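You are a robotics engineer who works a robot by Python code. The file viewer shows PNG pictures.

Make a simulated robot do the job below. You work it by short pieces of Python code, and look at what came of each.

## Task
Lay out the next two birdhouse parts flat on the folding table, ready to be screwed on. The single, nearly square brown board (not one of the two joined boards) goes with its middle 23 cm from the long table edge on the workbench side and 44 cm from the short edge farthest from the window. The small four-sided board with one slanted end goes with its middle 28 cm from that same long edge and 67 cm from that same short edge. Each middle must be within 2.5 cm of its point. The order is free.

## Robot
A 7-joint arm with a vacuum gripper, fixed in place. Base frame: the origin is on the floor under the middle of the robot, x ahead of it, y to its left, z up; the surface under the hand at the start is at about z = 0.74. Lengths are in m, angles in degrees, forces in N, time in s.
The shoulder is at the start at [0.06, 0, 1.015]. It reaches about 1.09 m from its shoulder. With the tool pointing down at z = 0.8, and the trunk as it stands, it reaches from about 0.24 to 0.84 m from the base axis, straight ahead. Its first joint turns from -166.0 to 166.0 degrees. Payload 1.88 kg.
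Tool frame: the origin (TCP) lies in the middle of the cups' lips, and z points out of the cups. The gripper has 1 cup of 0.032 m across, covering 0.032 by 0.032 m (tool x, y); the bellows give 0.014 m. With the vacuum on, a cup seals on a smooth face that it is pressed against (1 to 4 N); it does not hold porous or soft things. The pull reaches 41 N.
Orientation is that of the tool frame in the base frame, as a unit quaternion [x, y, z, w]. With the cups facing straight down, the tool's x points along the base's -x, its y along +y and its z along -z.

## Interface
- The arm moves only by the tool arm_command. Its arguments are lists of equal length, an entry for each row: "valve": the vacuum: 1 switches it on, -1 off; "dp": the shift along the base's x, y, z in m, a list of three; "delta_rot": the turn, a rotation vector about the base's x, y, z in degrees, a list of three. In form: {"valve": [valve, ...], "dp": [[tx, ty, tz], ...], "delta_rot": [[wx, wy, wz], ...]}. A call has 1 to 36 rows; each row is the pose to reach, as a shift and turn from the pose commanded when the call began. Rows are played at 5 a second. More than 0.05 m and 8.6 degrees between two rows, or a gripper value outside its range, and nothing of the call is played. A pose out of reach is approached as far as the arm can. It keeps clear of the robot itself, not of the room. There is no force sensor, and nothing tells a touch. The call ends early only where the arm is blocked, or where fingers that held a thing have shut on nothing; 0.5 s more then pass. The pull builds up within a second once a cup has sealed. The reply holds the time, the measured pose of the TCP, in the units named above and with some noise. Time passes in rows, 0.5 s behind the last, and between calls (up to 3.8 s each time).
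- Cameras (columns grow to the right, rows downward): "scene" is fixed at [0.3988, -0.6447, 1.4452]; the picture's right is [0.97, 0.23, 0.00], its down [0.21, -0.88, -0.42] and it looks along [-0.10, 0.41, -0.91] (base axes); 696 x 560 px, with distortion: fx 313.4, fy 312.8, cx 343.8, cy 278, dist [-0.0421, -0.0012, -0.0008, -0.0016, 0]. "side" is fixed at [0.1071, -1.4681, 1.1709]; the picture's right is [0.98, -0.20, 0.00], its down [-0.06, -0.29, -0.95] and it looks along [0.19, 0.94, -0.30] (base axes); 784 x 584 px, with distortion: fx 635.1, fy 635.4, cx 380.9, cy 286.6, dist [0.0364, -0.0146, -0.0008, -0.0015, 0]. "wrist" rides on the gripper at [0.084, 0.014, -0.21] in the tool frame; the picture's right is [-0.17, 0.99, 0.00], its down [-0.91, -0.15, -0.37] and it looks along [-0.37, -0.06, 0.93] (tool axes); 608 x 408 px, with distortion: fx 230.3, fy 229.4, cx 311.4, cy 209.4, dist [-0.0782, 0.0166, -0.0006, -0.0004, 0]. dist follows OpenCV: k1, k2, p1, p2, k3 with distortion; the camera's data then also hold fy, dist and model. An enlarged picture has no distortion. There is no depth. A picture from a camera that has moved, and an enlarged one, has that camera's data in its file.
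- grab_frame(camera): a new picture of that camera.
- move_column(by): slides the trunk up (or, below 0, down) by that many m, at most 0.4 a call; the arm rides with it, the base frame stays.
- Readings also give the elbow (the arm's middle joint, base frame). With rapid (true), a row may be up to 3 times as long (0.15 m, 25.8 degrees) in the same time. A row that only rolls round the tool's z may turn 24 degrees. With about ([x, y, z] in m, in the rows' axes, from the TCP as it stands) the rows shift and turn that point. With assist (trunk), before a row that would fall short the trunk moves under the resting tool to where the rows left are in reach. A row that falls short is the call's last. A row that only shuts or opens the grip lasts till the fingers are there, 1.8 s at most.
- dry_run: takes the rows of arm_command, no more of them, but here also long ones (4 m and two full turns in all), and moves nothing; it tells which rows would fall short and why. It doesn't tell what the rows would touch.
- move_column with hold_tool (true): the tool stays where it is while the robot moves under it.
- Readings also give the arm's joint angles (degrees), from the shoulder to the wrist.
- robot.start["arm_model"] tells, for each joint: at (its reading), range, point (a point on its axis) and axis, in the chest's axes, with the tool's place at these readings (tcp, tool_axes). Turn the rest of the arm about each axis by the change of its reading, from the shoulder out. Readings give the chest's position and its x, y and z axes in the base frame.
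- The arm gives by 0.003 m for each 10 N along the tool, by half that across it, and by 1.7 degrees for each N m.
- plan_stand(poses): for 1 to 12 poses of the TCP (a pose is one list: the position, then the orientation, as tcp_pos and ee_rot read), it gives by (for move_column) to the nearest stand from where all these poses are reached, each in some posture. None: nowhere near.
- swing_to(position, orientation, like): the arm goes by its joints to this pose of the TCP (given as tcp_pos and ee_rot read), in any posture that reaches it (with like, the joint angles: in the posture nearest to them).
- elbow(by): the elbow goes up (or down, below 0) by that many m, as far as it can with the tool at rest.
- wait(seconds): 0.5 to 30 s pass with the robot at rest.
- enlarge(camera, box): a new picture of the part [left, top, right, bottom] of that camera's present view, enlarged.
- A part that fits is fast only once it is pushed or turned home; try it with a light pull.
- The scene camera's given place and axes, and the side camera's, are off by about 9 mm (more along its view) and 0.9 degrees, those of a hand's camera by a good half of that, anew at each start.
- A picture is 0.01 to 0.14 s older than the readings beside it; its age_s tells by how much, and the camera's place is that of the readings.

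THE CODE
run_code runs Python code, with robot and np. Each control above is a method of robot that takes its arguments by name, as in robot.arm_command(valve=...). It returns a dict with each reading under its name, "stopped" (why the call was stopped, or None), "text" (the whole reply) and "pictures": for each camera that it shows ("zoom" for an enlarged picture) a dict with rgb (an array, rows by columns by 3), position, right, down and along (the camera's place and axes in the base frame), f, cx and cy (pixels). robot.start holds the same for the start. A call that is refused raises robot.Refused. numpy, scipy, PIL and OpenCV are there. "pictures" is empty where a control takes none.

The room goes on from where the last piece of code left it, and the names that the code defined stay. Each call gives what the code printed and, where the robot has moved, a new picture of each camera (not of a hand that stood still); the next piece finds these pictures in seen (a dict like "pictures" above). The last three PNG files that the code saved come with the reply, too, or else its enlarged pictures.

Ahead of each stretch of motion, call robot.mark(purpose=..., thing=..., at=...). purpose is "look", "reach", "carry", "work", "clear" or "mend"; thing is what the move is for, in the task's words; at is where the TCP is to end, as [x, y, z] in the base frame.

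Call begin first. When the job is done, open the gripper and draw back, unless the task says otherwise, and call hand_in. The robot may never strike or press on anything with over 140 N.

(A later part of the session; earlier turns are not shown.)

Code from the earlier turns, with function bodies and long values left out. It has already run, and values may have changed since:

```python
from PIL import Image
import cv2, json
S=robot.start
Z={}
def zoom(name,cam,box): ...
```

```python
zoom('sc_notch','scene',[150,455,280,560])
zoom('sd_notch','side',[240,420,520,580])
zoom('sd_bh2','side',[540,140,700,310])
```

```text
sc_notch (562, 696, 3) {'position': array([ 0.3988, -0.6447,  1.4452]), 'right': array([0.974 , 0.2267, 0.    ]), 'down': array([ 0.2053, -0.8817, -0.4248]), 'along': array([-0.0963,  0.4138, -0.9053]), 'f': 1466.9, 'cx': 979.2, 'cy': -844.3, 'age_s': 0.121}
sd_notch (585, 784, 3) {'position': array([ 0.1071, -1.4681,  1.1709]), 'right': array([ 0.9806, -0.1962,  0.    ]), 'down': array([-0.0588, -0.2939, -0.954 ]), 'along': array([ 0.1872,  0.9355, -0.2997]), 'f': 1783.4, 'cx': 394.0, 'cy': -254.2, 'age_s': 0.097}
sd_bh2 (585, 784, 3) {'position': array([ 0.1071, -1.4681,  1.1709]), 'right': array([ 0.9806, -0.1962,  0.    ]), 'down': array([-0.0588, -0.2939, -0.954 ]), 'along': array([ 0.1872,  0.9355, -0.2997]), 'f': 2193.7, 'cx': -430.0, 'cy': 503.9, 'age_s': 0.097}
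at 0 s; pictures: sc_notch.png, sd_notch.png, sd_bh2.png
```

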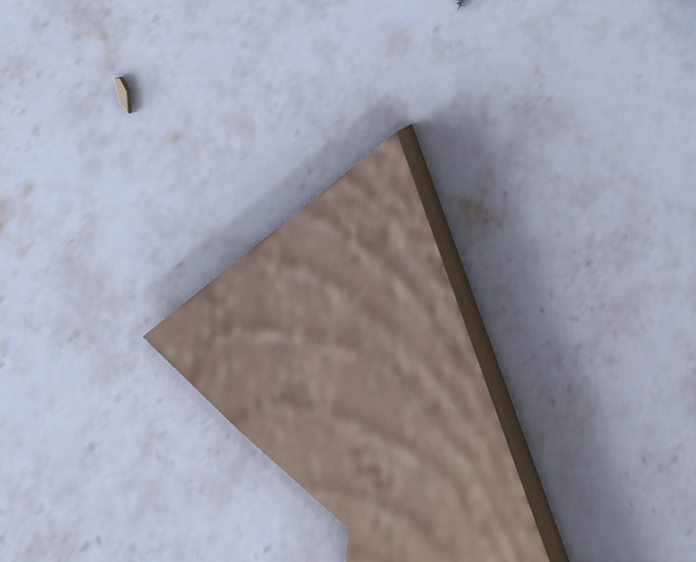

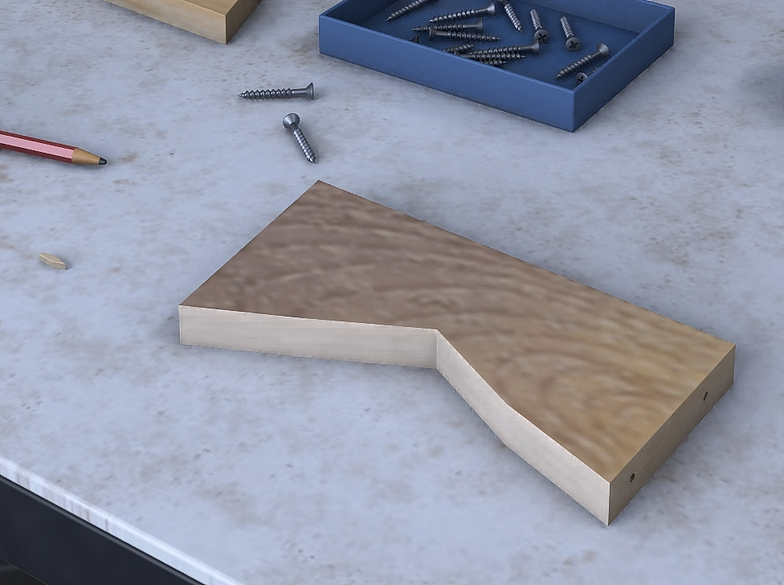

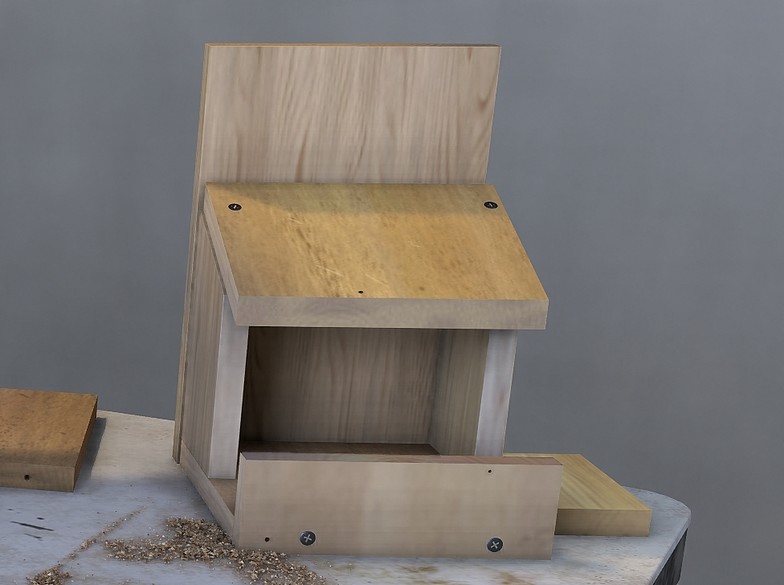

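```python
from scipy.optimize import least_squares
from scipy.spatial.transform import Rotation as Rot
for c in ('scene','side','wrist'): Z[{'scene':'sc','side':'sd','wrist':'wr'}[c]+'_0']=S['pictures'][c]
obs={
'cup':[('sc_cup',267.5,408),('sd_cup',372.5,443),('wr_sq',171,130)],
'T1':[('sc_tr',172,181),('sd_tr',94.5,274.5)],
'T2':[('sc_tr',369.5,83),('sd_tr',328,174)],
'T3':[('sc_tr',479,317),('sd_tr',630.5,268),('wr_tray',52,101)],
'T4':[('sc_tr',306.5,511),('sd_tr',507,419)],
'T4b':[('sc_tr',316,514),('sd_tr',510,478)],
'T3b':[('sc_tr',486,322),('sd_tr',632,322)],
'B1':[('sc_tray',177,177),('sd_tray',170.5,261)],
'B2':[('sc_tray',409,30),('sd_tray',349,151),('wr_tray',67,189)],
'B3':[('sc_tray',597,360),('sd_tray',722.5,249),('wr_tray',45,294)],
'B4':[('sc_tray',353,536),('sd_tray',566,380)],
'N1':[('sc_notch',398,133),('sd_notch',319,180)],
'N2':[('sc_notch',144,337),('sd_notch',178.5,305)],
'N3':[('sc_notch',347,527),('sd_notch',436.5,329.5)],
'seam':[('sc_seam',313,288),('sd_seam',408,300),('wr_L',37,375),('wr_wb',221,76)],
'Q1':[('sc_sq',254,137),('wr_sq',453,148)],
'Q2':[('sc_sq',517,288),('sd_sq',564.5,304.5),('wr_sq',339,369)],
'Q3':[('sc_sq',356,504),('sd_sq',530,411)],
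'Q3b':[('sc_sq',342,519),('sd_sq',528,447)],
'Qh':[('sc_sq',300,482),('sd_sq',460,426)],
'Qt':[('sc_sq',165.5,257.5),('wr_sq',271,104)],
'Ls':[('sc_L',337,405),('sd_sq',68,223)],
'L1':[('sc_L',636,212),('sd_sq',306.5,43.5),('wr_L',469,339)],
'L1b':[('sc_L',527,390),('sd_sq',289,466)],
'L2':[('sc_L',366,378),('sd_sq',96,128),('wr_L',131,149)],
'H1':[('sc_bh',257.5,121),('sd_bh',120,27.5)],
'H2':[('sc_bh',601,10),('sd_bh2',490.5,205)],
'H3':[('sc_bh',179,416.5),('sd_bh',337,436.5)],
'Y':[('sc_bh',428,427),('sd_bh',590,380)],
'M1':[('sc_mid',650,313),('sd_bh',367,554),('wr_wb',468,162)],
'M2':[('sc_sq',178,506),('sd_sq',467,498)],
'H4':[('sc_mid',562,110),('sd_bh2',241,461),('wr_wb',531,123)],
}
known={'cup':np.array(S['tcp_pos'])}
groups={'tab':['T4b','T3b','seam','Q3b','L1b','M1','M2'],'T':['T1','T2','T3','T4'],'B':['B1','B2','B3','B4'],'N':['N1','N2','N3'],'Q':['Q1','Q2','Q3','Qt']}
CORR={k:np.zeros(6) for k in('sc','sd','wr')}
def cam(name,corr=None):
    p=Z[name]; c=(corr or CORR)[name[:2]]
    R=np.array([p['right'],p['down'],p['along']]).T
    u,_,vt=np.linalg.svd(R); R=u@vt
    return np.array(p['position'])+R@c[:3], R@Rot.from_rotvec(c[3:]).as_matrix()
def norm(name,u,v):
    p=Z[name]
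    if 'dist' in p and p['dist'] is not None:
        K=np.array([[p['f'],0,p['cx']],[0,p['fy'],p['cy']],[0,0,1]])
        return cv2.undistortPointsIter(np.array([[[u,v]]],float),K,np.array(p['dist']),None,None,(3,50,1e-9))[0,0]
    return np.array([(u-p['cx'])/p['f'],(v-p['cy'])/p['f']])
def ray(name,u,v):
    o,R=cam(name); d=R@np.append(norm(name,u,v),1); return o,d/np.linalg.norm(d)
def onz(name,u,v,z):
    o,d=ray(name,u,v); return o+d*(z-o[2])/d[2]
def proj(name,P):
    p=Z[name]; o,R=cam(name); q=(np.atleast_2d(P)-o)@R
    K=np.array([[p['f'],0,p['cx']],[0,p.get('fy',p['f']),p['cy']],[0,0,1]])
    return cv2.projectPoints(q,np.zeros(3),np.zeros(3),K,np.array(p.get('dist',np.zeros(5))))[0][:,0]
def tri(ob):
    A=np.zeros((3,3));b=np.zeros(3)
    for n,u,v in ob:
        o,d=ray(n,u,v);M=np.eye(3)-np.outer(d,d);A+=M;b+=M@o
    return np.linalg.solve(A,b)
def BA(verbose=True):
    global CORR,PT,GZ
    names=list(obs); gn=list(groups)
    X0=np.array([tri(obs[n]) if n not in known else known[n] for n in names])
    NO={n:[(c,norm(c,u,v)) for c,u,v in obs[n]] for n in names}
    x0=np.concatenate([np.concatenate([CORR[k] for k in('sc','sd','wr')]),[np.mean([X0[names.index(n),2] for n in groups[g]]) for g in gn],X0.ravel()])
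    def unpack(x):
        return {'sc':x[:6],'sd':x[6:12],'wr':x[12:18]},dict(zip(gn,x[18:18+len(gn)])),dict(zip(names,x[18+len(gn):].reshape(-1,3)))
    used=set(c for n in names for c,_ in NO[n])
    def res(x):
        co,gz,P=unpack(x); r=[]
        C={c:cam(c,co) for c in used}
        for n in names:
            for c,m in NO[n]:
                o,R=C[c];q=(P[n]-o)@R
                sig=np.hypot(1.2/Z[c]['f'],0.0015 if c[:2]=='wr' else 0.0002)
                r+=list((q[:2]/q[2]-m)/sig)
        for n in known: r+=list((P[n]-known[n])/0.001)
        for g in gn: r+=[(P[n][2]-gz[g])/0.0006 for n in groups[g]]
        r.append((gz['tab']-0.74)/0.004)
        for k,s in(('sc',1),('sd',1),('wr',.6)):
            r+=list(co[k][:3]/(s*np.array([.005,.005,.008])));r+=list(co[k][3:]/(s*np.radians(.55)))
        return np.array(r)
    sol=least_squares(res,x0,loss='soft_l1',f_scale=2,x_scale=0.01)
    CORR,GZ,PT=unpack(sol.x)
    print('cost',sol.cost,len(sol.fun)-len(x0),GZ)
    for k in CORR: print(k,(CORR[k][:3]*1000).round(1),np.degrees(CORR[k][3:]).round(2))
    if verbose:
        for n in names: print(n,PT[n].round(4),[(c,(proj(c,PT[n])[0]-[u,v]).round(1).tolist()) for c,u,v in obs[n]])
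BA()
```

```text
cost 223.36526026320865 75 {'tab': np.float64(0.7378834899635961), 'T': np.float64(0.7550607842904485), 'B': np.float64(0.7592299640779839), 'N': np.float64(0.7548258015673172), 'Q': np.float64(0.7562606179882708)}
sc [-1.7 -1.4 10.6] [-0.21  0.87  0.28]
sd [ 1.6  3.8 -3.1] [ 0.19 -0.42  0.17]
wr [1.8 2.3 6.5] [ 0.25 -0.25 -0.13]
cup [ 0.5003 -0.0531  0.9999] [('sc_cup', [-0.6, -0.0]), ('sd_cup', [0.4, 0.4]), ('wr_sq', [0.4, 0.7])]
T1 [ 0.0738 -0.4973  0.7549] [('sc_tr', [-0.2, 0.1]), ('sd_tr', [0.1, -0.3])]
T2 [ 0.1442 -0.4335  0.7551] [('sc_tr', [-0.0, -0.0]), ('sd_tr', [0.0, 0.0])]
T3 [ 0.2262 -0.5252  0.7552] [('sc_tr', [-0.1, -0.5]), ('sd_tr', [0.3, 0.6]), ('wr_tray', [-0.5, 0.1])]
T4 [ 0.1813 -0.6168  0.7551] [('sc_tr', [-1.0, -0.6]), ('sd_tr', [0.8, 0.3])]
T4b [ 0.1811 -0.6167  0.738 ] [('sc_tr', [0.9, 0.4]), ('sd_tr', [-0.7, -0.0])]
T3b [ 0.2261 -0.5241  0.7379] [('sc_tr', [0.8, 0.4]), ('sd_tr', [-0.7, -0.1])]
B1 [ 0.2283 -0.6354  0.7592] [('sc_tray', [-0.1, -0.0]), ('sd_tray', [0.1, -0.0])]
B2 [ 0.3062 -0.5578  0.7592] [('sc_tray', [0.0, 0.3]), ('sd_tray', [0.0, -0.2]), ('wr_tray', [0.4, -0.7])]
B3 [ 0.4123 -0.6637  0.7593] [('sc_tray', [-0.0, 0.1]), ('sd_tray', [-0.2, -0.0]), ('wr_tray', [0.3, 0.5])]
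B4 [ 0.3346 -0.7415  0.7592] [('sc_tray', [-0.3, -0.2]), ('sd_tray', [0.3, 0.0])]
N1 [ 0.205  -0.7885  0.7549] [('sc_notch', [-0.3, -0.2]), ('sd_notch', [0.4, 0.1])]
N2 [ 0.1374 -0.8685  0.7548] [('sc_notch', [-0.3, -0.1]), ('sd_notch', [0.3, 0.1])]
N3 [ 0.2323 -0.9035  0.7548] [('sc_notch', [0.4, 0.3]), ('sd_notch', [-0.5, -0.1])]
seam [ 0.676  -0.6759  0.7378] [('sc_seam', [0.1, 0.0]), ('sd_seam', [-0.4, 0.1]), ('wr_L', [-0.6, 0.9]), ('wr_wb', [0.3, 0.8])]
Q1 [0.6367 0.1064 0.7562] [('sc_sq', [-0.3, -0.1]), ('wr_sq', [-0.0, 0.5])]
Q2 [0.7981 0.0197 0.7563] [('sc_sq', [0.5, -0.2]), ('sd_sq', [-0.3, 0.3]), ('wr_sq', [-0.4, -0.3])]
Q3 [ 0.7033 -0.1572  0.7563] [('sc_sq', [-0.1, -0.1]), ('sd_sq', [0.1, 0.1])]
Q3b [ 0.7038 -0.1562  0.7383] [('sc_sq', [0.3, -0.4]), ('sd_sq', [-0.1, 1.4])]
Qh [ 0.6761 -0.1428  0.7467] [('sc_sq', [0.0, 0.0]), ('sd_sq', [-0.0, 0.0])]
Qt [ 0.5876 -0.0051  0.7562] [('sc_sq', [0.0, -0.1]), ('wr_sq', [-0.1, -0.0])]
Ls [ 0.4451 -0.2964  0.8872] [('sc_L', [-0.4, -0.3]), ('sd_sq', [0.4, 0.1])]
L1 [ 0.5877 -0.1614  0.9286] [('sc_L', [0.5, 0.2]), ('sd_sq', [-0.5, -0.0]), ('wr_L', [-0.0, -0.1])]
L1b [ 0.5886 -0.1607  0.7382] [('sc_L', [-0.1, -0.6]), ('sd_sq', [0.2, 1.0])]
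L2 [ 0.4543 -0.3004  0.9247] [('sc_L', [-0.4, -0.2]), ('sd_sq', [0.5, -0.0]), ('wr_L', [0.0, -0.2])]
H1 [ 0.8454 -0.2468  0.8868] [('sc_bh', [0.1, 0.0]), ('sd_bh', [-0.1, 0.0])]
H2 [ 0.9711 -0.1819  0.9259] [('sc_bh', [0.1, 0.0]), ('sd_bh2', [-0.1, 0.1])]
H3 [ 0.8969 -0.3386  0.7473] [('sc_bh', [-0.3, -0.1]), ('sd_bh', [0.3, -0.1])]
Y [ 1.0155 -0.3199  0.7562] [('sc_bh', [-0.6, -0.3]), ('sd_bh', [0.7, -0.3])]
M1 [ 0.8484 -0.4331  0.738 ] [('sc_mid', [0.2, 0.1]), ('sd_bh', [-0.1, 0.2]), ('wr_wb', [0.3, -0.4])]
M2 [ 0.6144 -0.172   0.7366] [('sc_sq', [3.9, 7.4]), ('sd_sq', [-114.1, -23.6])]
H4 [ 0.7493 -0.2964  0.7974] [('sc_mid', [-1.1, -0.9]), ('sd_bh2', [2.5, -0.7]), ('wr_wb', [-0.2, -2.5])]
at 0 s; pictures: none, as the robot has not moved
```

```python
del obs['M2']; groups['tab'].remove('M2')
BA(False)
for n in('T1','T2','T3','T4','Q1','Q2','Q3','seam','L1','L2'):print(n,PT[n].round(4))
zt=GZ['tab']
ze=zt-0.002
E={'wb':[('sc_seam',665,0),('sc_seam',16,561),('sc_seam',400,228),('sc_bh',303,561),('sc_bh',480,408),('sc_mid',483,561),('sc_mid',695,378),('wr_wb',52,0),('wr_wb',533,223)],
'far':[('sc_sq',360,138),('sc_sq',522,287),('sc_sq',613,370),('sd_sq',566,326),('sd_sq',677,342),('wr_sq',500,224),('wr_sq',319,409),('sc_bh',452,263)],
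'rob':[('sc_sq',0,247),('sc_sq',240,119),('sc_tr',0,170),('sc_tr',321,0),('sc_L',300,257),('sd_tr',0,273),('sd_tr',474,61)],
'near':[('sd_notch',0,467),('sd_notch',220,584),('sc_0',106,459),('sc_0',137.5,558)]}
EP={k:np.array([onz(*o,ze) for o in v])[:,:2] for k,v in E.items()}
def fitline(P):
    c=P.mean(0);_,_,vt=np.linalg.svd(P-c);return c,vt[0],(P-c)@vt[1]
for k in EP:
    c,d,r=fitline(EP[k]);print(k,c.round(4),np.degrees(np.arctan2(d[1],d[0]))%180,(r*1000).round(1))
c,d,_=fitline(EP['wb']); d=d*np.sign(d[1]); n=np.array([d[1],-d[0]])
for k in EP: print(k,(EP[k]@(n if k in('wb','rob') else d)).round(4))
print('seam',PT['seam'][:2]@d)
```

```text
cost 13.457925835286227 73 {'tab': np.float64(0.738603061979226), 'T': np.float64(0.7555767672343502), 'B': np.float64(0.7599479600284192), 'N': np.float64(0.7558260212574583), 'Q': np.float64(0.7559229361754374)}
sc [-1.9 -1.4  9.7] [-0.25  0.86  0.27]
sd [ 1.5  1.9 -4.2] [ 0.1  -0.41  0.14]
wr [2.  2.3 6.2] [ 0.23 -0.31 -0.17]
T1 [ 0.0737 -0.4983  0.7554]
T2 [ 0.1442 -0.4345  0.7555]
T3 [ 0.2262 -0.5262  0.7557]
T4 [ 0.1812 -0.6177  0.7557]
Q1 [0.6367 0.1063 0.7559]
Q2 [0.7985 0.0196 0.7559]
Q3 [ 0.7036 -0.1575  0.756 ]
seam [ 0.6761 -0.6768  0.7385]
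L1 [ 0.5878 -0.1617  0.9286]
L2 [ 0.4543 -0.3009  0.9249]
wb [ 0.8045 -0.5541] 45.19401624592692 [-0.1 -0.4 -0.5  0.3  0.4 -0.1  0.2  0.8 -0.6]
far [0.8352 0.0201] 135.0901573841991 [-0.  -2.  -2.7  3.8  4.2 -2.  -0.4 -0.8]
rob [ 0.2671 -0.2259] 44.95900464976407 [-0.3 -0.7 -0.   0.2  1.4 -0.7  0.1]
near [ 0.065  -0.9218] 134.83491423999806 [ 0.2 -0.3 -0.1  0.2]
wb [0.9612 0.9609 0.9608 0.9616 0.9617 0.9612 0.9614 0.9621 0.9607]
far [0.6031 0.6008 0.6    0.6067 0.6069 0.6011 0.6023 0.6014]
rob [0.3497 0.3502 0.3471 0.348  0.351  0.3467 0.3485]
near [-0.6085 -0.6086 -0.6071 -0.6086]
seam -0.003703794260879254
at 0 s; pictures: none, as the robot has not moved
```

```python
a=np.radians(45.1); D=np.array([np.cos(a),np.sin(a)]); N=np.array([D[1],-D[0]])
for k in EP: print(k,(EP[k]@(N if k in('wb','rob') else D)).round(4))
n_wb=(EP['wb']@N).mean()+0.0005; d_far=np.median(EP['far']@D)+0.0015; d_near=(EP['near']@D).mean()-0.001
def tp(nn,dd): return N*nn+D*dd
GQ=tp(n_wb-.23,d_far-.44); GT=tp(n_wb-.28,d_far-.67)
AQ=tp(n_wb-.23,d_near+.44); AT=tp(n_wb-.28,d_near+.67)
zq=GZ['Q']
Q4=onz('wr_sq',157,49,zq); print('Q4',Q4,PT['Q1']+PT['Q3']-PT['Q2'],onz('sc_sq',81,332,zq))
Qp=np.array([PT['Q1'],PT['Q2'],PT['Q3'],Q4])[:,:2]; Tp=np.array([PT[k] for k in('T1','T2','T3','T4')])[:,:2]
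def centroid(P):
    x,y=P.T;x1,y1=np.roll(x,-1),np.roll(y,-1);c=x*y1-x1*y;return np.array([((x+x1)*c).sum(),((y+y1)*c).sum()])/(3*c.sum())
cQ,cT=centroid(Qp),centroid(Tp)
print('cQ',cQ,'cT',cT,Tp.mean(0),cv2.minAreaRect((Tp*1000).astype('f4')),'goals',GQ,GT)
print('bh back top',tri([('sc_0',614,162),('sd_bh2',209,46)]),'roof',tri([('sc_bh',84,66),('sd_bh2',240,297)]),tri([('sc_0',583,195.5),('sd_bh2',207,184)]))
print('L far',tri([('sc_L',71,41),('sd_0',324.5,207.5)]))
print('shadow Q2',onz('sc_sq',513,313,zt),onz('sd_sq',578,339,zt),PT['Q2'])
print('shadow bh',onz('sc_bh',297,500,zt),tri([('sc_bh',326,421),('sd_bh',448,308)]))
def ortho(name,z,s=800):
    dd,nn=np.meshgrid(np.arange(-.7,.7,1/s),np.arange(.25,1.05,1/s))
    P=np.c_[np.outer(nn.ravel(),N)+np.outer(dd.ravel(),D),np.full(dd.size,z)]
    uv=proj(name,P).reshape(*dd.shape,2).astype('f4')
    return cv2.remap(Z[name]['rgb'],uv[...,0],uv[...,1],cv2.INTER_CUBIC)
def o2(P,s=800): P=np.atleast_2d(P); return np.c_[(P@D+.7)*s,(P@N-.25)*s].round().astype('i4')
def rot2(deg): c,s=np.cos(np.radians(deg)),np.sin(np.radians(deg)); return np.array([[c,-s],[s,c]])
im=ortho('sc_0',zt)
for P,col in(((Qp-cQ)@rot2(-16.7).T+GQ,(0,255,0)),(Tp-cT+GT,(0,255,0)),((Qp-cQ)@rot2(-16.7).T+AQ,(255,0,0)),(Tp-cT+AT,(255,0,0))):
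    cv2.polylines(im,[o2(P)],True,col,1)
Image.fromarray(im).save('ortho.png')
zoom('sd_wallR','side',[392,0,784,292]); zoom('sd_wallL','side',[0,0,392,292]);
```

```text
wb [0.9609 0.9612 0.9607 0.961  0.9608 0.9611 0.961  0.9624 0.96  ]
far [0.6038 0.6017 0.6011 0.6075 0.6079 0.6017 0.6033 0.6029]
rob [0.3491 0.3493 0.3477 0.3483 0.3506 0.3472 0.3486]
near [-0.6073 -0.6073 -0.6062 -0.6074]
Q4 [ 0.54101936 -0.06989849  0.75592294] [ 0.5418106  -0.07081398  0.75599174] [ 0.54205632 -0.07330315  0.75592294]
cQ [ 0.66992252 -0.02548337] cT [ 0.15501006 -0.52084863] [ 0.15632617 -0.51916895] ((162.69537353515625, -526.0975341796875), (95.03038787841797, 161.0357208251953), 41.981590270996094) goals [ 0.63433317 -0.39977033] [ 0.43656571 -0.52739492]
bh back top [ 0.80210297 -0.10581855  1.02513831] roof [ 0.77184699 -0.23271699  0.88386322] [ 0.80508795 -0.11062719  0.934101  ]
L far [ 0.24738384 -0.10049224  0.92236128]
shadow Q2 [0.80515637 0.01577615 0.73860306] [0.80524948 0.01492676 0.73860306] [0.79846941 0.0196016  0.75588768]
shadow bh [ 0.9590133  -0.36774132  0.73860306] [ 0.9300897  -0.34788799  0.79815106]
sd_wallR (585, 784, 3) {'position': array([ 0.1071, -1.4681,  1.1709]), 'right': array([ 0.9806, -0.1962,  0.    ]), 'down': array([-0.0588, -0.2939, -0.954 ]), 'along': array([ 0.1872,  0.9355, -0.2997]), 'f': 1281.3, 'cx': -22.2, 'cy': 573.4, 'age_s': 0.097}
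sd_wallL (585, 784, 3) {'position': array([ 0.1071, -1.4681,  1.1709]), 'right': array([ 0.9806, -0.1962,  0.    ]), 'down': array([-0.0588, -0.2939, -0.954 ]), 'along': array([ 0.1872,  0.9355, -0.2997]), 'f': 1281.7, 'cx': 759.7, 'cy': 573.6, 'age_s': 0.097}
at 0 s; pictures: ortho.png, sd_wallR.png, sd_wallL.png
```

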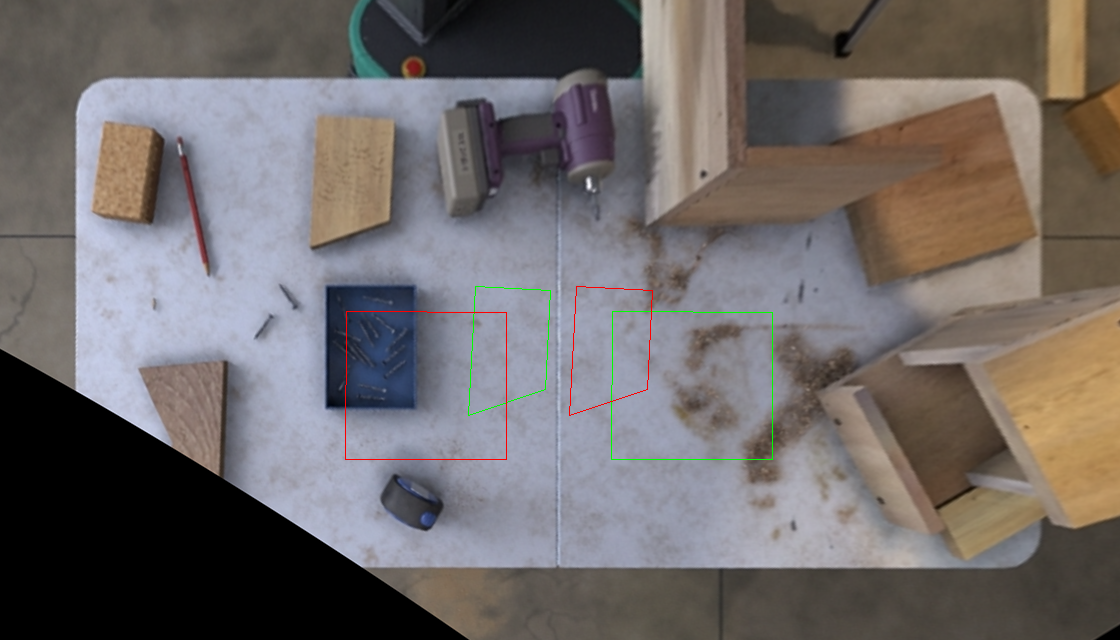

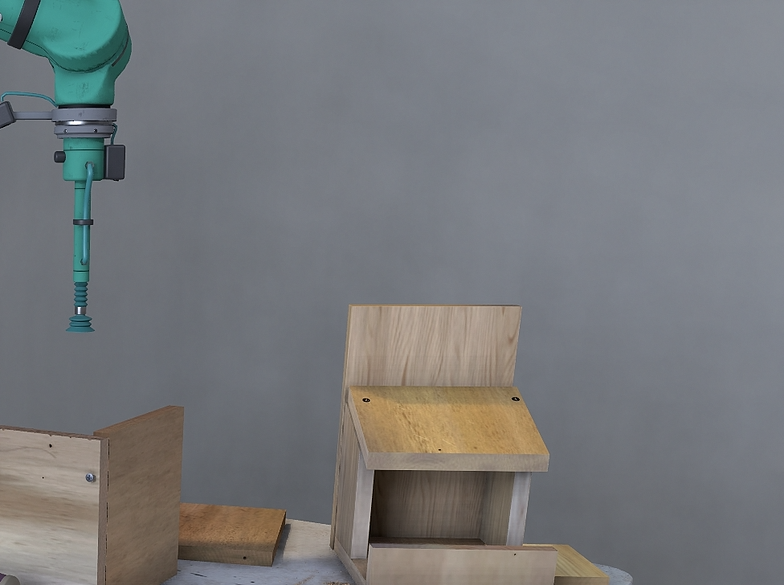

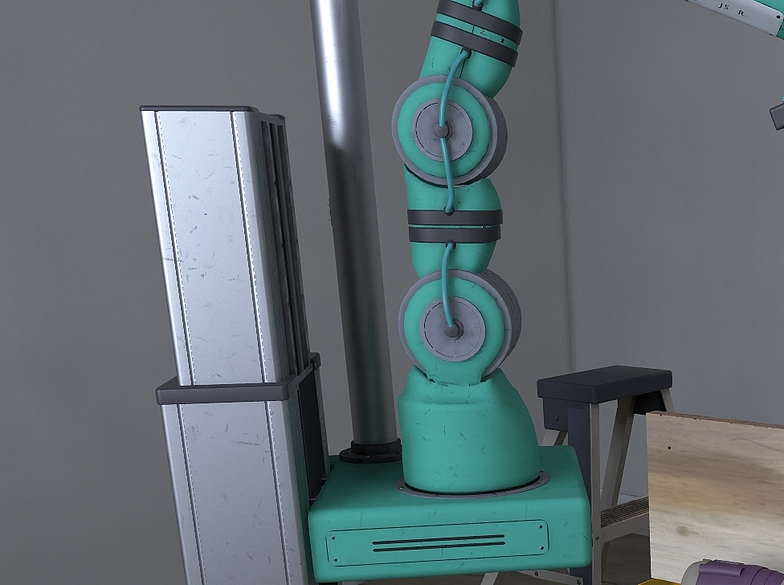

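```python
rs=[robot.grab_frame(camera='wrist') for _ in range(5)]
print([r.get('tcp_pos') for r in rs], rs[0]['text'])
def rounded(W,rad):
    W=[np.array(w,float) for w in W]; pts=[W[0]]
    for i in range(1,len(W)-1):
        r=rad[i-1]; ra,rb=(r,r) if np.isscalar(r) else r
        u=W[i-1]-W[i];v=W[i+1]-W[i]
        A=W[i]+u/np.linalg.norm(u)*ra;B=W[i]+v/np.linalg.norm(v)*rb
        for t in np.linspace(0,1,40): pts.append((1-t)**2*A+2*t*(1-t)*W[i]+t*t*B)
    pts.append(W[-1]);return np.array(pts)
def timed(P,vmax=0.042,up=3,down=5):
    s=np.r_[0,np.cumsum(np.linalg.norm(np.diff(P,axis=0),axis=1))];L=s[-1]
    for n in range(2,60):
        k=np.arange(n)+.5
        v=np.minimum(np.sin(np.minimum(k/up,1)*np.pi/2),np.sin(np.minimum((n-k)/down,1)*np.pi/2)**1.3)
        v=v/v.sum()*L
        if v.max()<=vmax and n>=min(up+down,4):break
    c=np.cumsum(v)
    return np.array([np.interp(c,s,P[:,i]) for i in range(3)]).T,c/L
def smooth(f,a,b): t=np.clip((f-a)/(b-a),0,1);return t*t*(3-2*t)
def rows(pts,yaws,valve,c0):
    return dict(valve=[int(v) for v in valve],dp=(pts-c0).round(5).tolist(),delta_rot=[[0,0,round(float(y),3)] for y in yaws])
cmd=np.array(S['tcp_pos'])
mT=(cT+np.array([0.1627,-0.5261]))/2
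W=np.array([[*cQ,.9],[*cQ,.751],[cQ[0]-.005,cQ[1],.93],[.61,-.08,1.0],[.6,-.3,1.0],[*GQ,.9],[*GQ,.751],[*GQ,.88],[*mT,.88],[*mT,.751],[*mT,.86],[*GT,.86],[*GT,.751],[*GT,.95]])
r=robot.dry_run(**rows(W,[0,0,0,0,-10,-16.7,-16.7,-16.7,-60,-60,-60,-57,-57,-57],[-1]*len(W),cmd));print(r['text'])
for i in range(4):
    e=Qp[(i+1)%4]-Qp[i];print(np.linalg.norm(e),np.degrees(np.arctan2(e[1],e[0]))%90)
for i in range(4):
    e=Tp[(i+1)%4]-Tp[i];print(np.linalg.norm(e),np.degrees(np.arctan2(e[1],e[0]))%90)
p1,f1=timed(rounded([cmd,[*cQ,.95],[*cQ,zq-.005]],[(.15,.14)]),down=6);print(p1.round(3))
```

```text
[None, None, None, None, None] taken
every row is in reach
0.18355187102408613 61.818392820026546
0.20090896842344425 61.823817915596436
0.18468217562599346 61.68397061864394
0.20047876042064044 61.50093805891826
0.09503101457347236 42.19013867477312
0.12304739338882119 41.795076083803075
0.10197040495803784 63.85448818483866
0.16068980058470514 41.98159474186295
[[ 0.51  -0.051  0.997]
 [ 0.537 -0.047  0.988]
 [ 0.573 -0.041  0.974]
 [ 0.607 -0.036  0.953]
 [ 0.635 -0.031  0.925]
 [ 0.655 -0.028  0.89 ]
 [ 0.666 -0.026  0.852]
 [ 0.67  -0.025  0.816]
 [ 0.67  -0.025  0.786]
 [ 0.67  -0.025  0.765]
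 [ 0.67  -0.025  0.754]
 [ 0.67  -0.025  0.751]]
at 0 s; pictures: scene, wrist, side
```

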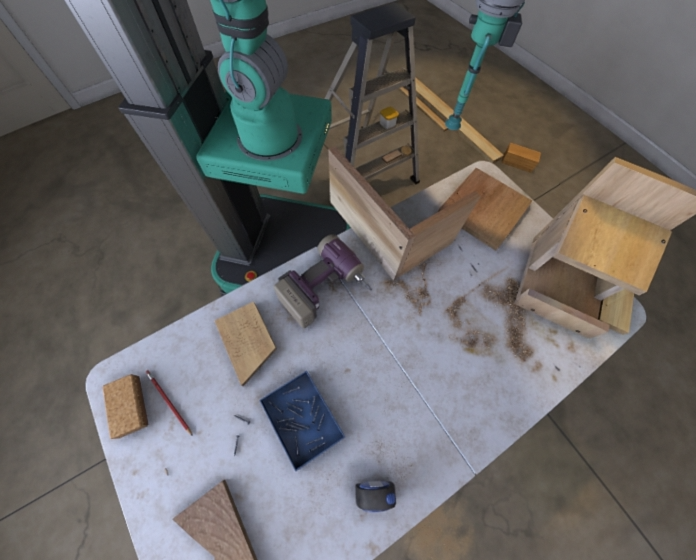

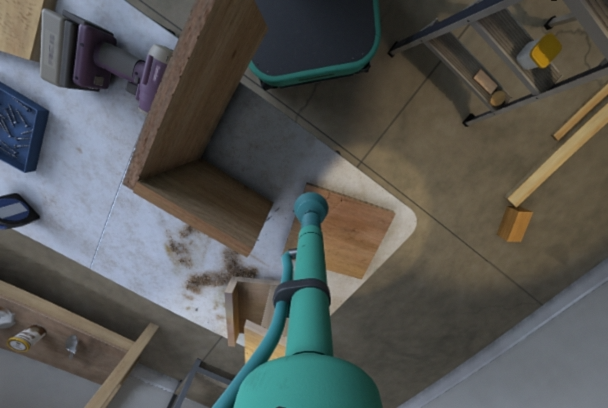

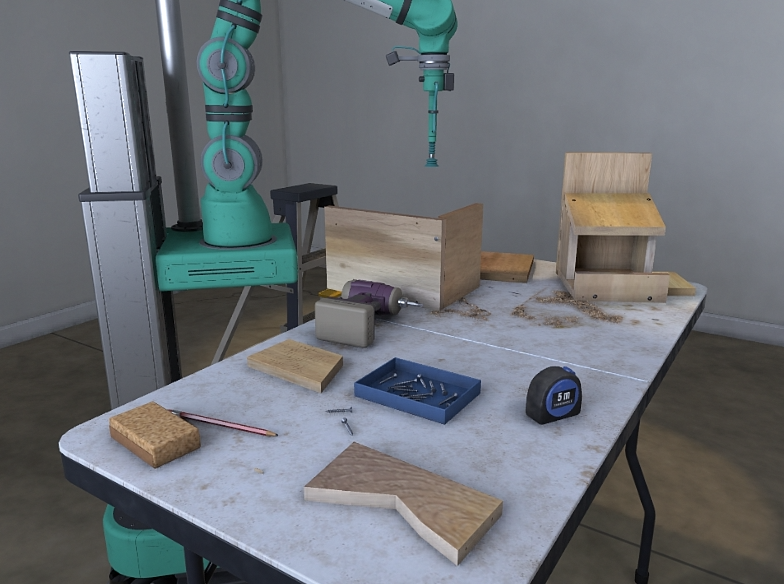

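```python
robot.mark(purpose='reach',thing='nearly square brown board',at=p1[-1].round(4).tolist())
v=[-1]*(len(p1)-1)+[1]
r=robot.arm_command(**rows(p1,np.zeros(len(p1)),v,cmd));print(r['text']);cmd=p1[-1].copy();r1=r
zoom('sd_g1','side',[440,215,570,305]);zoom('sc_g1','scene',[430,140,560,260]);zoom('wr_g1','wrist',[170,70,470,370]);
```

```text
time: 3.5
tcp_pos: [0.6688, -0.0278, 0.7522]
ee_rot: [0.001, 1.0, 0.001, 0.0]
joint angles: [2.7, 34.7, 16.0, 79.2, -15.5, 58.5, -18.5]
elbow: [0.3548, -0.0136, 1.272]
joints allow a turn about the tool's z of: [190.0, -150.0]
trunk travel left (down, up): [-0.458, 0.132]
chest position: [-0.0014, 0.0, 1.0138]
chest axes: [[1.0, 0.0, 0.0006], [0.0, 1.0, -0.0003], [-0.0006, 0.0003, 1.0]]
sd_g1 (585, 784, 3) {'position': array([ 0.1071, -1.4681,  1.1709]), 'right': array([ 0.9806, -0.1962,  0.    ]), 'down': array([-0.0588, -0.2939, -0.954 ]), 'along': array([ 0.1872,  0.9355, -0.2997]), 'f': 3840.1, 'cx': -357.4, 'cy': 452.8, 'age_s': 0.126}
sc_g1 (562, 696, 3) {'position': array([ 0.3988, -0.6447,  1.4452]), 'right': array([0.974 , 0.2267, 0.    ]), 'down': array([ 0.2053, -0.8817, -0.4248]), 'along': array([-0.0963,  0.4138, -0.9053]), 'f': 1413.4, 'cx': -352.2, 'cy': 643.4, 'age_s': 0.117}
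wr_g1 (410, 608, 3) {'position': array([ 0.5835, -0.0134,  0.9629]), 'right': array([0.1651, 0.9863, 0.0027]), 'down': array([ 0.9136, -0.154 ,  0.3764]), 'along': array([ 0.3716, -0.0598, -0.9264]), 'f': 293.1, 'cx': 291.3, 'cy': 189.1, 'age_s': 0.111}
at 4 s; pictures: scene, wrist, side, sd_g1.png, sc_g1.png, wr_g1.png
```

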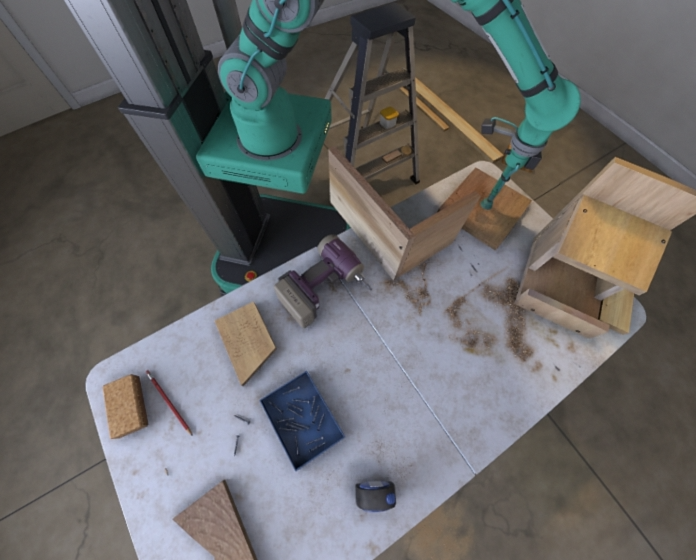

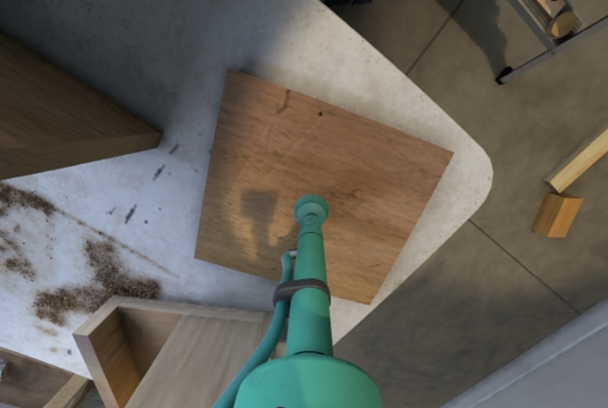

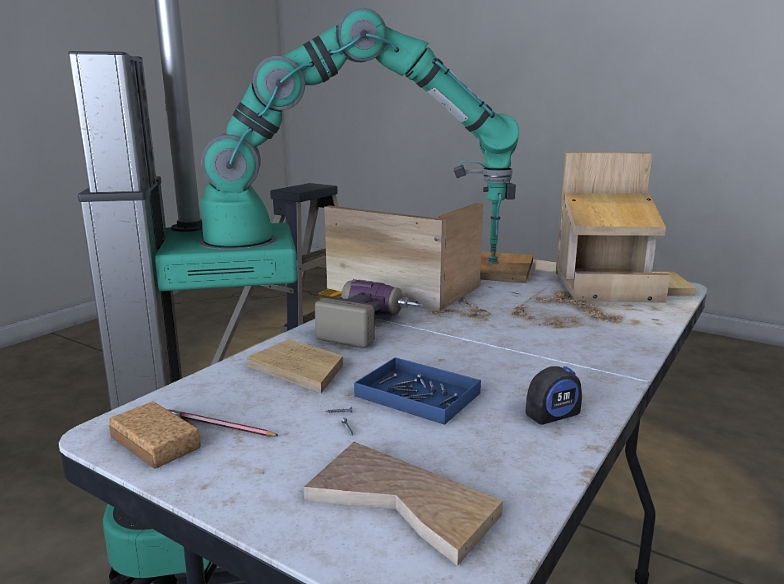

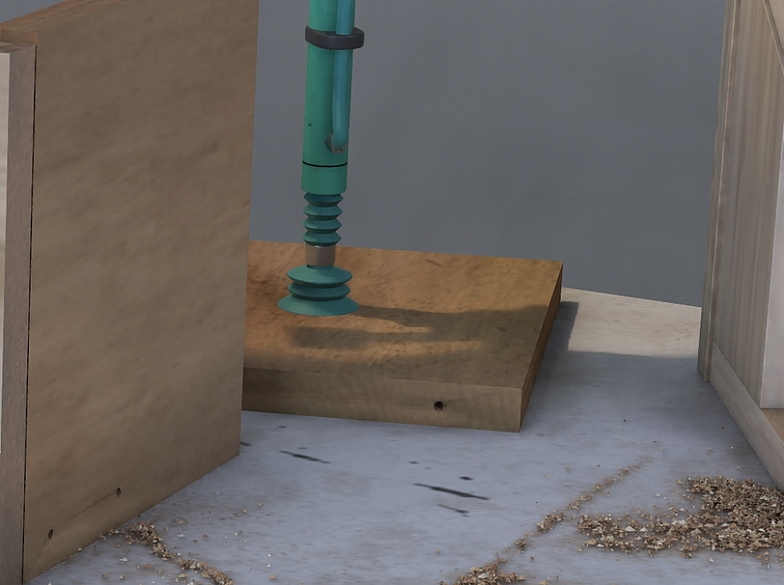

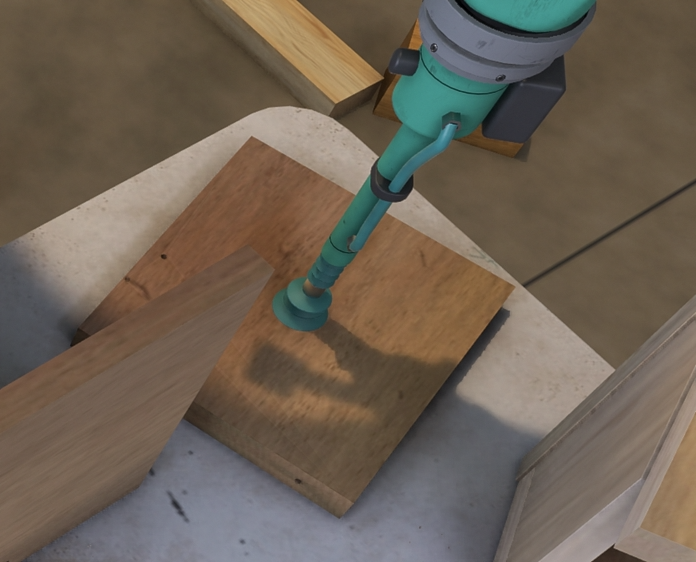

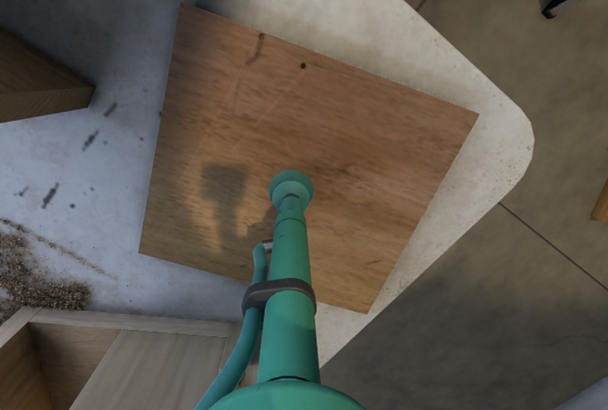

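```python
print('cup',tri([('sd_g1',318,305),('sc_g1',300,307)]))
Qs=np.array([onz('sc_g1',u,v,zq) for u,v in((252,136),(514.5,287),(354,502.5),(79,331))])[:,:2]
Qw=np.array([onz('wr_g1',u,v,zq) for u,v in((479,115),(367,314),(138.5,252),(181,4))])[:,:2]
print(Qs.round(4),Qw.round(4),centroid(Qs),centroid(Qw))
def wall(a,b,z0,z1a,z1b=None):
    z1b=z1a if z1b is None else z1b
    return np.array([[*(np.array(a)*(1-t)+np.array(b)*t),z] for t in np.linspace(0,1,30) for z in np.linspace(z0,z1a*(1-t)+z1b*t,25)])
OB={'L':np.vstack([wall((.588,-.162),(.467,-.288),zt,.93),wall((.575,-.149),(.454,-.301),zt,.93),wall((.454,-.301),(.247,-.1),zt,.93)]),
'bh':np.vstack([wall((.802,-.106),(.811,-.09),zt,1.026),wall((.802,-.106),(.98,-.19),zt,1.026),wall((.8,-.11),(.768,-.235),zt,.935,.885),wall((.768,-.235),(.745,-.297),zt,.8),wall((.745,-.297),(.93,-.35),zt,.8),wall((.768,-.235),(.96,-.29),zt,.885)])}
def clear(pts,yaws):
    out={}
    for k,O in OB.items():
        ds=[]
        for p,y in zip(pts,yaws):
            q=(O[:,:2]-p[:2])@rot2(-28.2+y); dz=O[:,2]-(p[2]-.006)
            e=np.maximum(np.abs(np.c_[q,dz])-[.092,.1005,.012],0);ds.append(np.linalg.norm(e,axis=1).min())
        out[k]=np.round(ds,3)
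    return out
from scipy.interpolate import BSpline
def bsp(C,k=3):
    C=np.array(C,float);n=len(C);t=np.r_[[0]*k,np.linspace(0,1,n-k+1),[1]*k];return BSpline(t,C,k)(np.linspace(0,1,400))
lift=np.array([cQ[0]-.005,cQ[1],.85])
C=[lift,[.66,-.025,.93],[.635,-.035,1.0],[.595,-.17,1.01],[.615,-.36,1.0],[*GQ,.93],[*GQ,.85],[*GQ,.751]]
p2,f2=timed(bsp(C),down=6);y2=-16.7*smooth(f2,.1,.65)
print(len(p2),np.c_[p2,y2].round(3));print(clear(p2,y2))
```

```text
cup [ 0.66967991 -0.02474292  0.75557364]
[[ 0.6355  0.1068]
 [ 0.7966  0.0199]
 [ 0.7025 -0.1568]
 [ 0.5408 -0.0728]] [[ 0.6357  0.1073]
 [ 0.7981  0.0209]
 [ 0.7023 -0.1581]
 [ 0.5407 -0.0713]] [ 0.66871366 -0.02554618] [ 0.66924957 -0.02529157]
21 [[  0.664  -0.025   0.86   -0.   ]
 [  0.662  -0.026   0.889  -0.   ]
 [  0.656  -0.029   0.927  -0.019]
 [  0.645  -0.039   0.964  -0.704]
 [  0.63   -0.065   0.99   -2.208]
 [  0.617  -0.101   1.002  -4.304]
 [  0.609  -0.14    1.006  -6.766]
 [  0.605  -0.181   1.007  -9.366]
 [  0.604  -0.221   1.006 -11.877]
 [  0.606  -0.261   1.004 -14.073]
 [  0.61   -0.301   0.998 -15.727]
 [  0.616  -0.339   0.988 -16.612]
 [  0.623  -0.372   0.967 -16.7  ]
 [  0.63   -0.391   0.932 -16.7  ]
 [  0.633  -0.397   0.893 -16.7  ]
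 [  0.634  -0.399   0.853 -16.7  ]
 [  0.634  -0.4     0.816 -16.7  ]
 [  0.634  -0.4     0.787 -16.7  ]
 [  0.634  -0.4     0.765 -16.7  ]
 [  0.634  -0.4     0.754 -16.7  ]
 [  0.634  -0.4     0.751 -16.7  ]]
{'L': array([0.051, 0.049, 0.044, 0.034, 0.042, 0.054, 0.058, 0.059, 0.058,
       0.056, 0.054, 0.064, 0.08 , 0.096, 0.103, 0.105, 0.105, 0.105,
       0.105, 0.105, 0.105]), 'bh': array([0.067, 0.07 , 0.074, 0.078, 0.077, 0.066, 0.06 , 0.081, 0.094,
       0.103, 0.111, 0.118, 0.118, 0.111, 0.09 , 0.061, 0.05 , 0.05 ,
       0.05 , 0.05 , 0.05 ])}
at 4 s; pictures: none, as the robot has not moved
```

```python
lift=np.array([cQ[0],cQ[1],.85])
pl,_=timed(np.array([cmd,lift]),up=3,down=1.5);print(pl.round(3))
robot.mark(purpose='carry',thing='nearly square brown board',at=[*GQ.round(4).tolist(),.751])
r=robot.arm_command(**rows(pl,np.zeros(len(pl)),[1]*len(pl),cmd));print(r['text']);cmd=pl[-1].copy()
zoom('sd_l1','side',[430,170,580,290]);zoom('wr_l1','wrist',[170,50,470,350]);
```

```text
[[ 0.67  -0.025  0.762]
 [ 0.67  -0.025  0.792]
 [ 0.67  -0.025  0.833]
 [ 0.67  -0.025  0.85 ]]
time: 4.8
tcp_pos: [0.6717, -0.0273, 0.8532]
ee_rot: [0.001, 1.0, 0.0, 0.0]
joint angles: [2.6, 29.7, 11.3, 78.3, -19.7, 71.3, -22.4]
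elbow: [0.3201, -0.013, 1.3119]
joints allow a turn about the tool's z of: [190.0, -150.0]
trunk travel left (down, up): [-0.458, 0.132]
chest position: [-0.0013, 0.0, 1.0138]
chest axes: [[1.0, 0.0, 0.0005], [0.0, 1.0, -0.0004], [-0.0005, 0.0004, 1.0]]
sd_l1 (585, 784, 3) {'position': array([ 0.1071, -1.4681,  1.1709]), 'right': array([ 0.9806, -0.1962,  0.    ]), 'down': array([-0.0588, -0.2939, -0.954 ]), 'along': array([ 0.1872,  0.9355, -0.2997]), 'f': 3099.7, 'cx': -212.7, 'cy': 567.9, 'age_s': 0.118}
wr_l1 (410, 608, 3) {'position': array([ 0.5847, -0.0126,  1.0638]), 'right': array([0.1653, 0.9863, 0.0014]), 'down': array([ 0.9132, -0.1535,  0.3774]), 'along': array([ 0.3724, -0.0611, -0.926 ]), 'f': 293.4, 'cx': 291.3, 'cy': 217.8, 'age_s': 0.102}
at 5 s; pictures: scene, wrist, side, sd_l1.png, wr_l1.png
```

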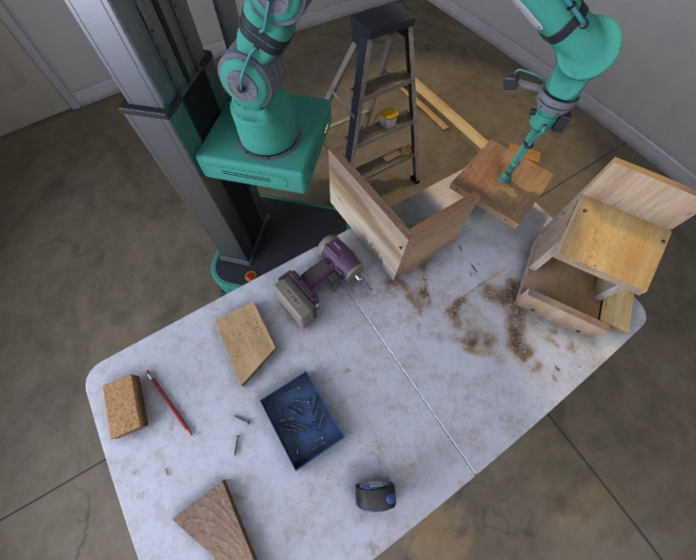

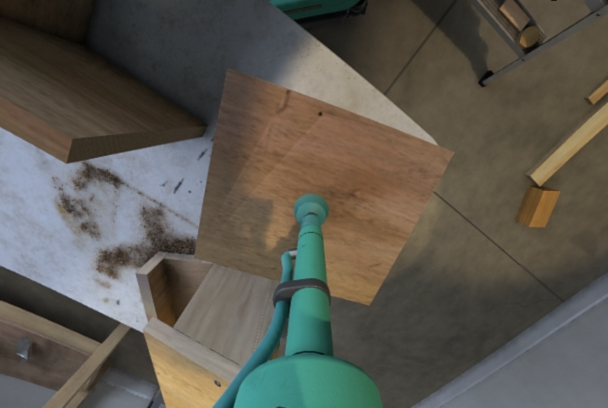

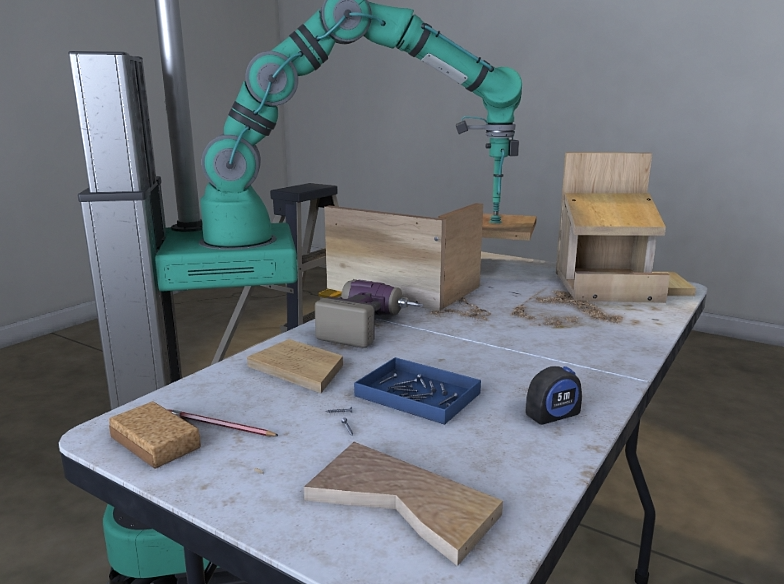

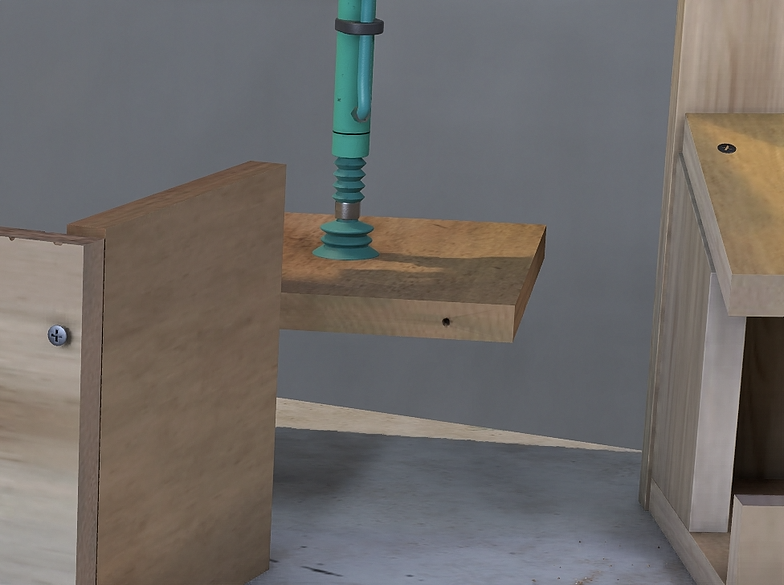

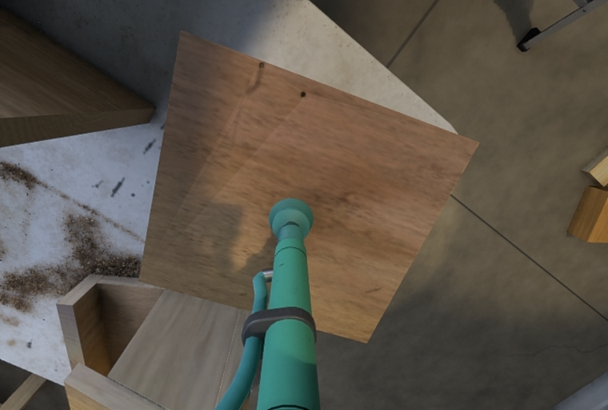

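```python
C=[cmd,[.668,-.025,.945],[.65,-.03,1.005],[.598,-.17,1.01],[.615,-.36,.995],[*GQ,.93],[*GQ,.85],[*GQ,.7505]]
p2,f2=timed(bsp(C),down=6);y2=-16.7*smooth(f2,.15,.65)
print({k:v.min() for k,v in clear(p2,y2).items()})
A=rows(p2,y2,[1]*len(p2),cmd);t=robot.dry_run(**A)['text'];print(t)
assert 'every row' in t
robot.mark(purpose='carry',thing='nearly square brown board',at=p2[-1].round(4).tolist())
r=robot.arm_command(**A);print(r['text']);cmd=p2[-1].copy();yaw=-16.7;r2=r
zoom('sd_p1','side',[440,270,660,400]);zoom('sc_p1','scene',[385,280,555,420]);zoom('wr_p1','wrist',[100,40,520,380]);
```

```text
{'L': np.float64(0.045), 'bh': np.float64(0.05)}
every row is in reach
time: 9.1
tcp_pos: [0.6353, -0.4013, 0.7544]
ee_rot: [0.145, 0.989, 0.0, 0.002]
joint angles: [35.0, 50.1, 10.7, 57.1, -20.3, 73.0, -38.7]
elbow: [0.345, -0.1982, 1.2033]
joints allow a turn about the tool's z of: [210.0, -130.0]
trunk travel left (down, up): [-0.458, 0.132]
chest position: [-0.0017, 0.0001, 1.014]
chest axes: [[1.0, 0.0, 0.0009], [0.0, 1.0, -0.0005], [-0.0009, 0.0005, 1.0]]
sd_p1 (585, 784, 3) {'position': array([ 0.1071, -1.4681,  1.1709]), 'right': array([ 0.9806, -0.1962,  0.    ]), 'down': array([-0.0588, -0.2939, -0.954 ]), 'along': array([ 0.1872,  0.9355, -0.2997]), 'f': 2275.8, 'cx': -211.8, 'cy': 119.1, 'age_s': 0.096}
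sc_p1 (562, 696, 3) {'position': array([ 0.3988, -0.6447,  1.4452]), 'right': array([0.974 , 0.2267, 0.    ]), 'down': array([ 0.2053, -0.8817, -0.4248]), 'along': array([-0.0963,  0.4138, -0.9053]), 'f': 1211.0, 'cx': -154.8, 'cy': -7.8, 'age_s': 0.121}
wr_p1 (410, 608, 3) {'position': array([ 0.5568, -0.364 ,  0.9648]), 'right': array([ 4.418e-01,  8.971e-01, -4.000e-04]), 'down': array([ 0.8304, -0.4087,  0.3786]), 'along': array([ 0.3394, -0.1676, -0.9255]), 'f': 253.0, 'cx': 305.3, 'cy': 203.4, 'age_s': 0.114}
at 9 s; pictures: scene, wrist, side, sd_p1.png, sc_p1.png, wr_p1.png
```

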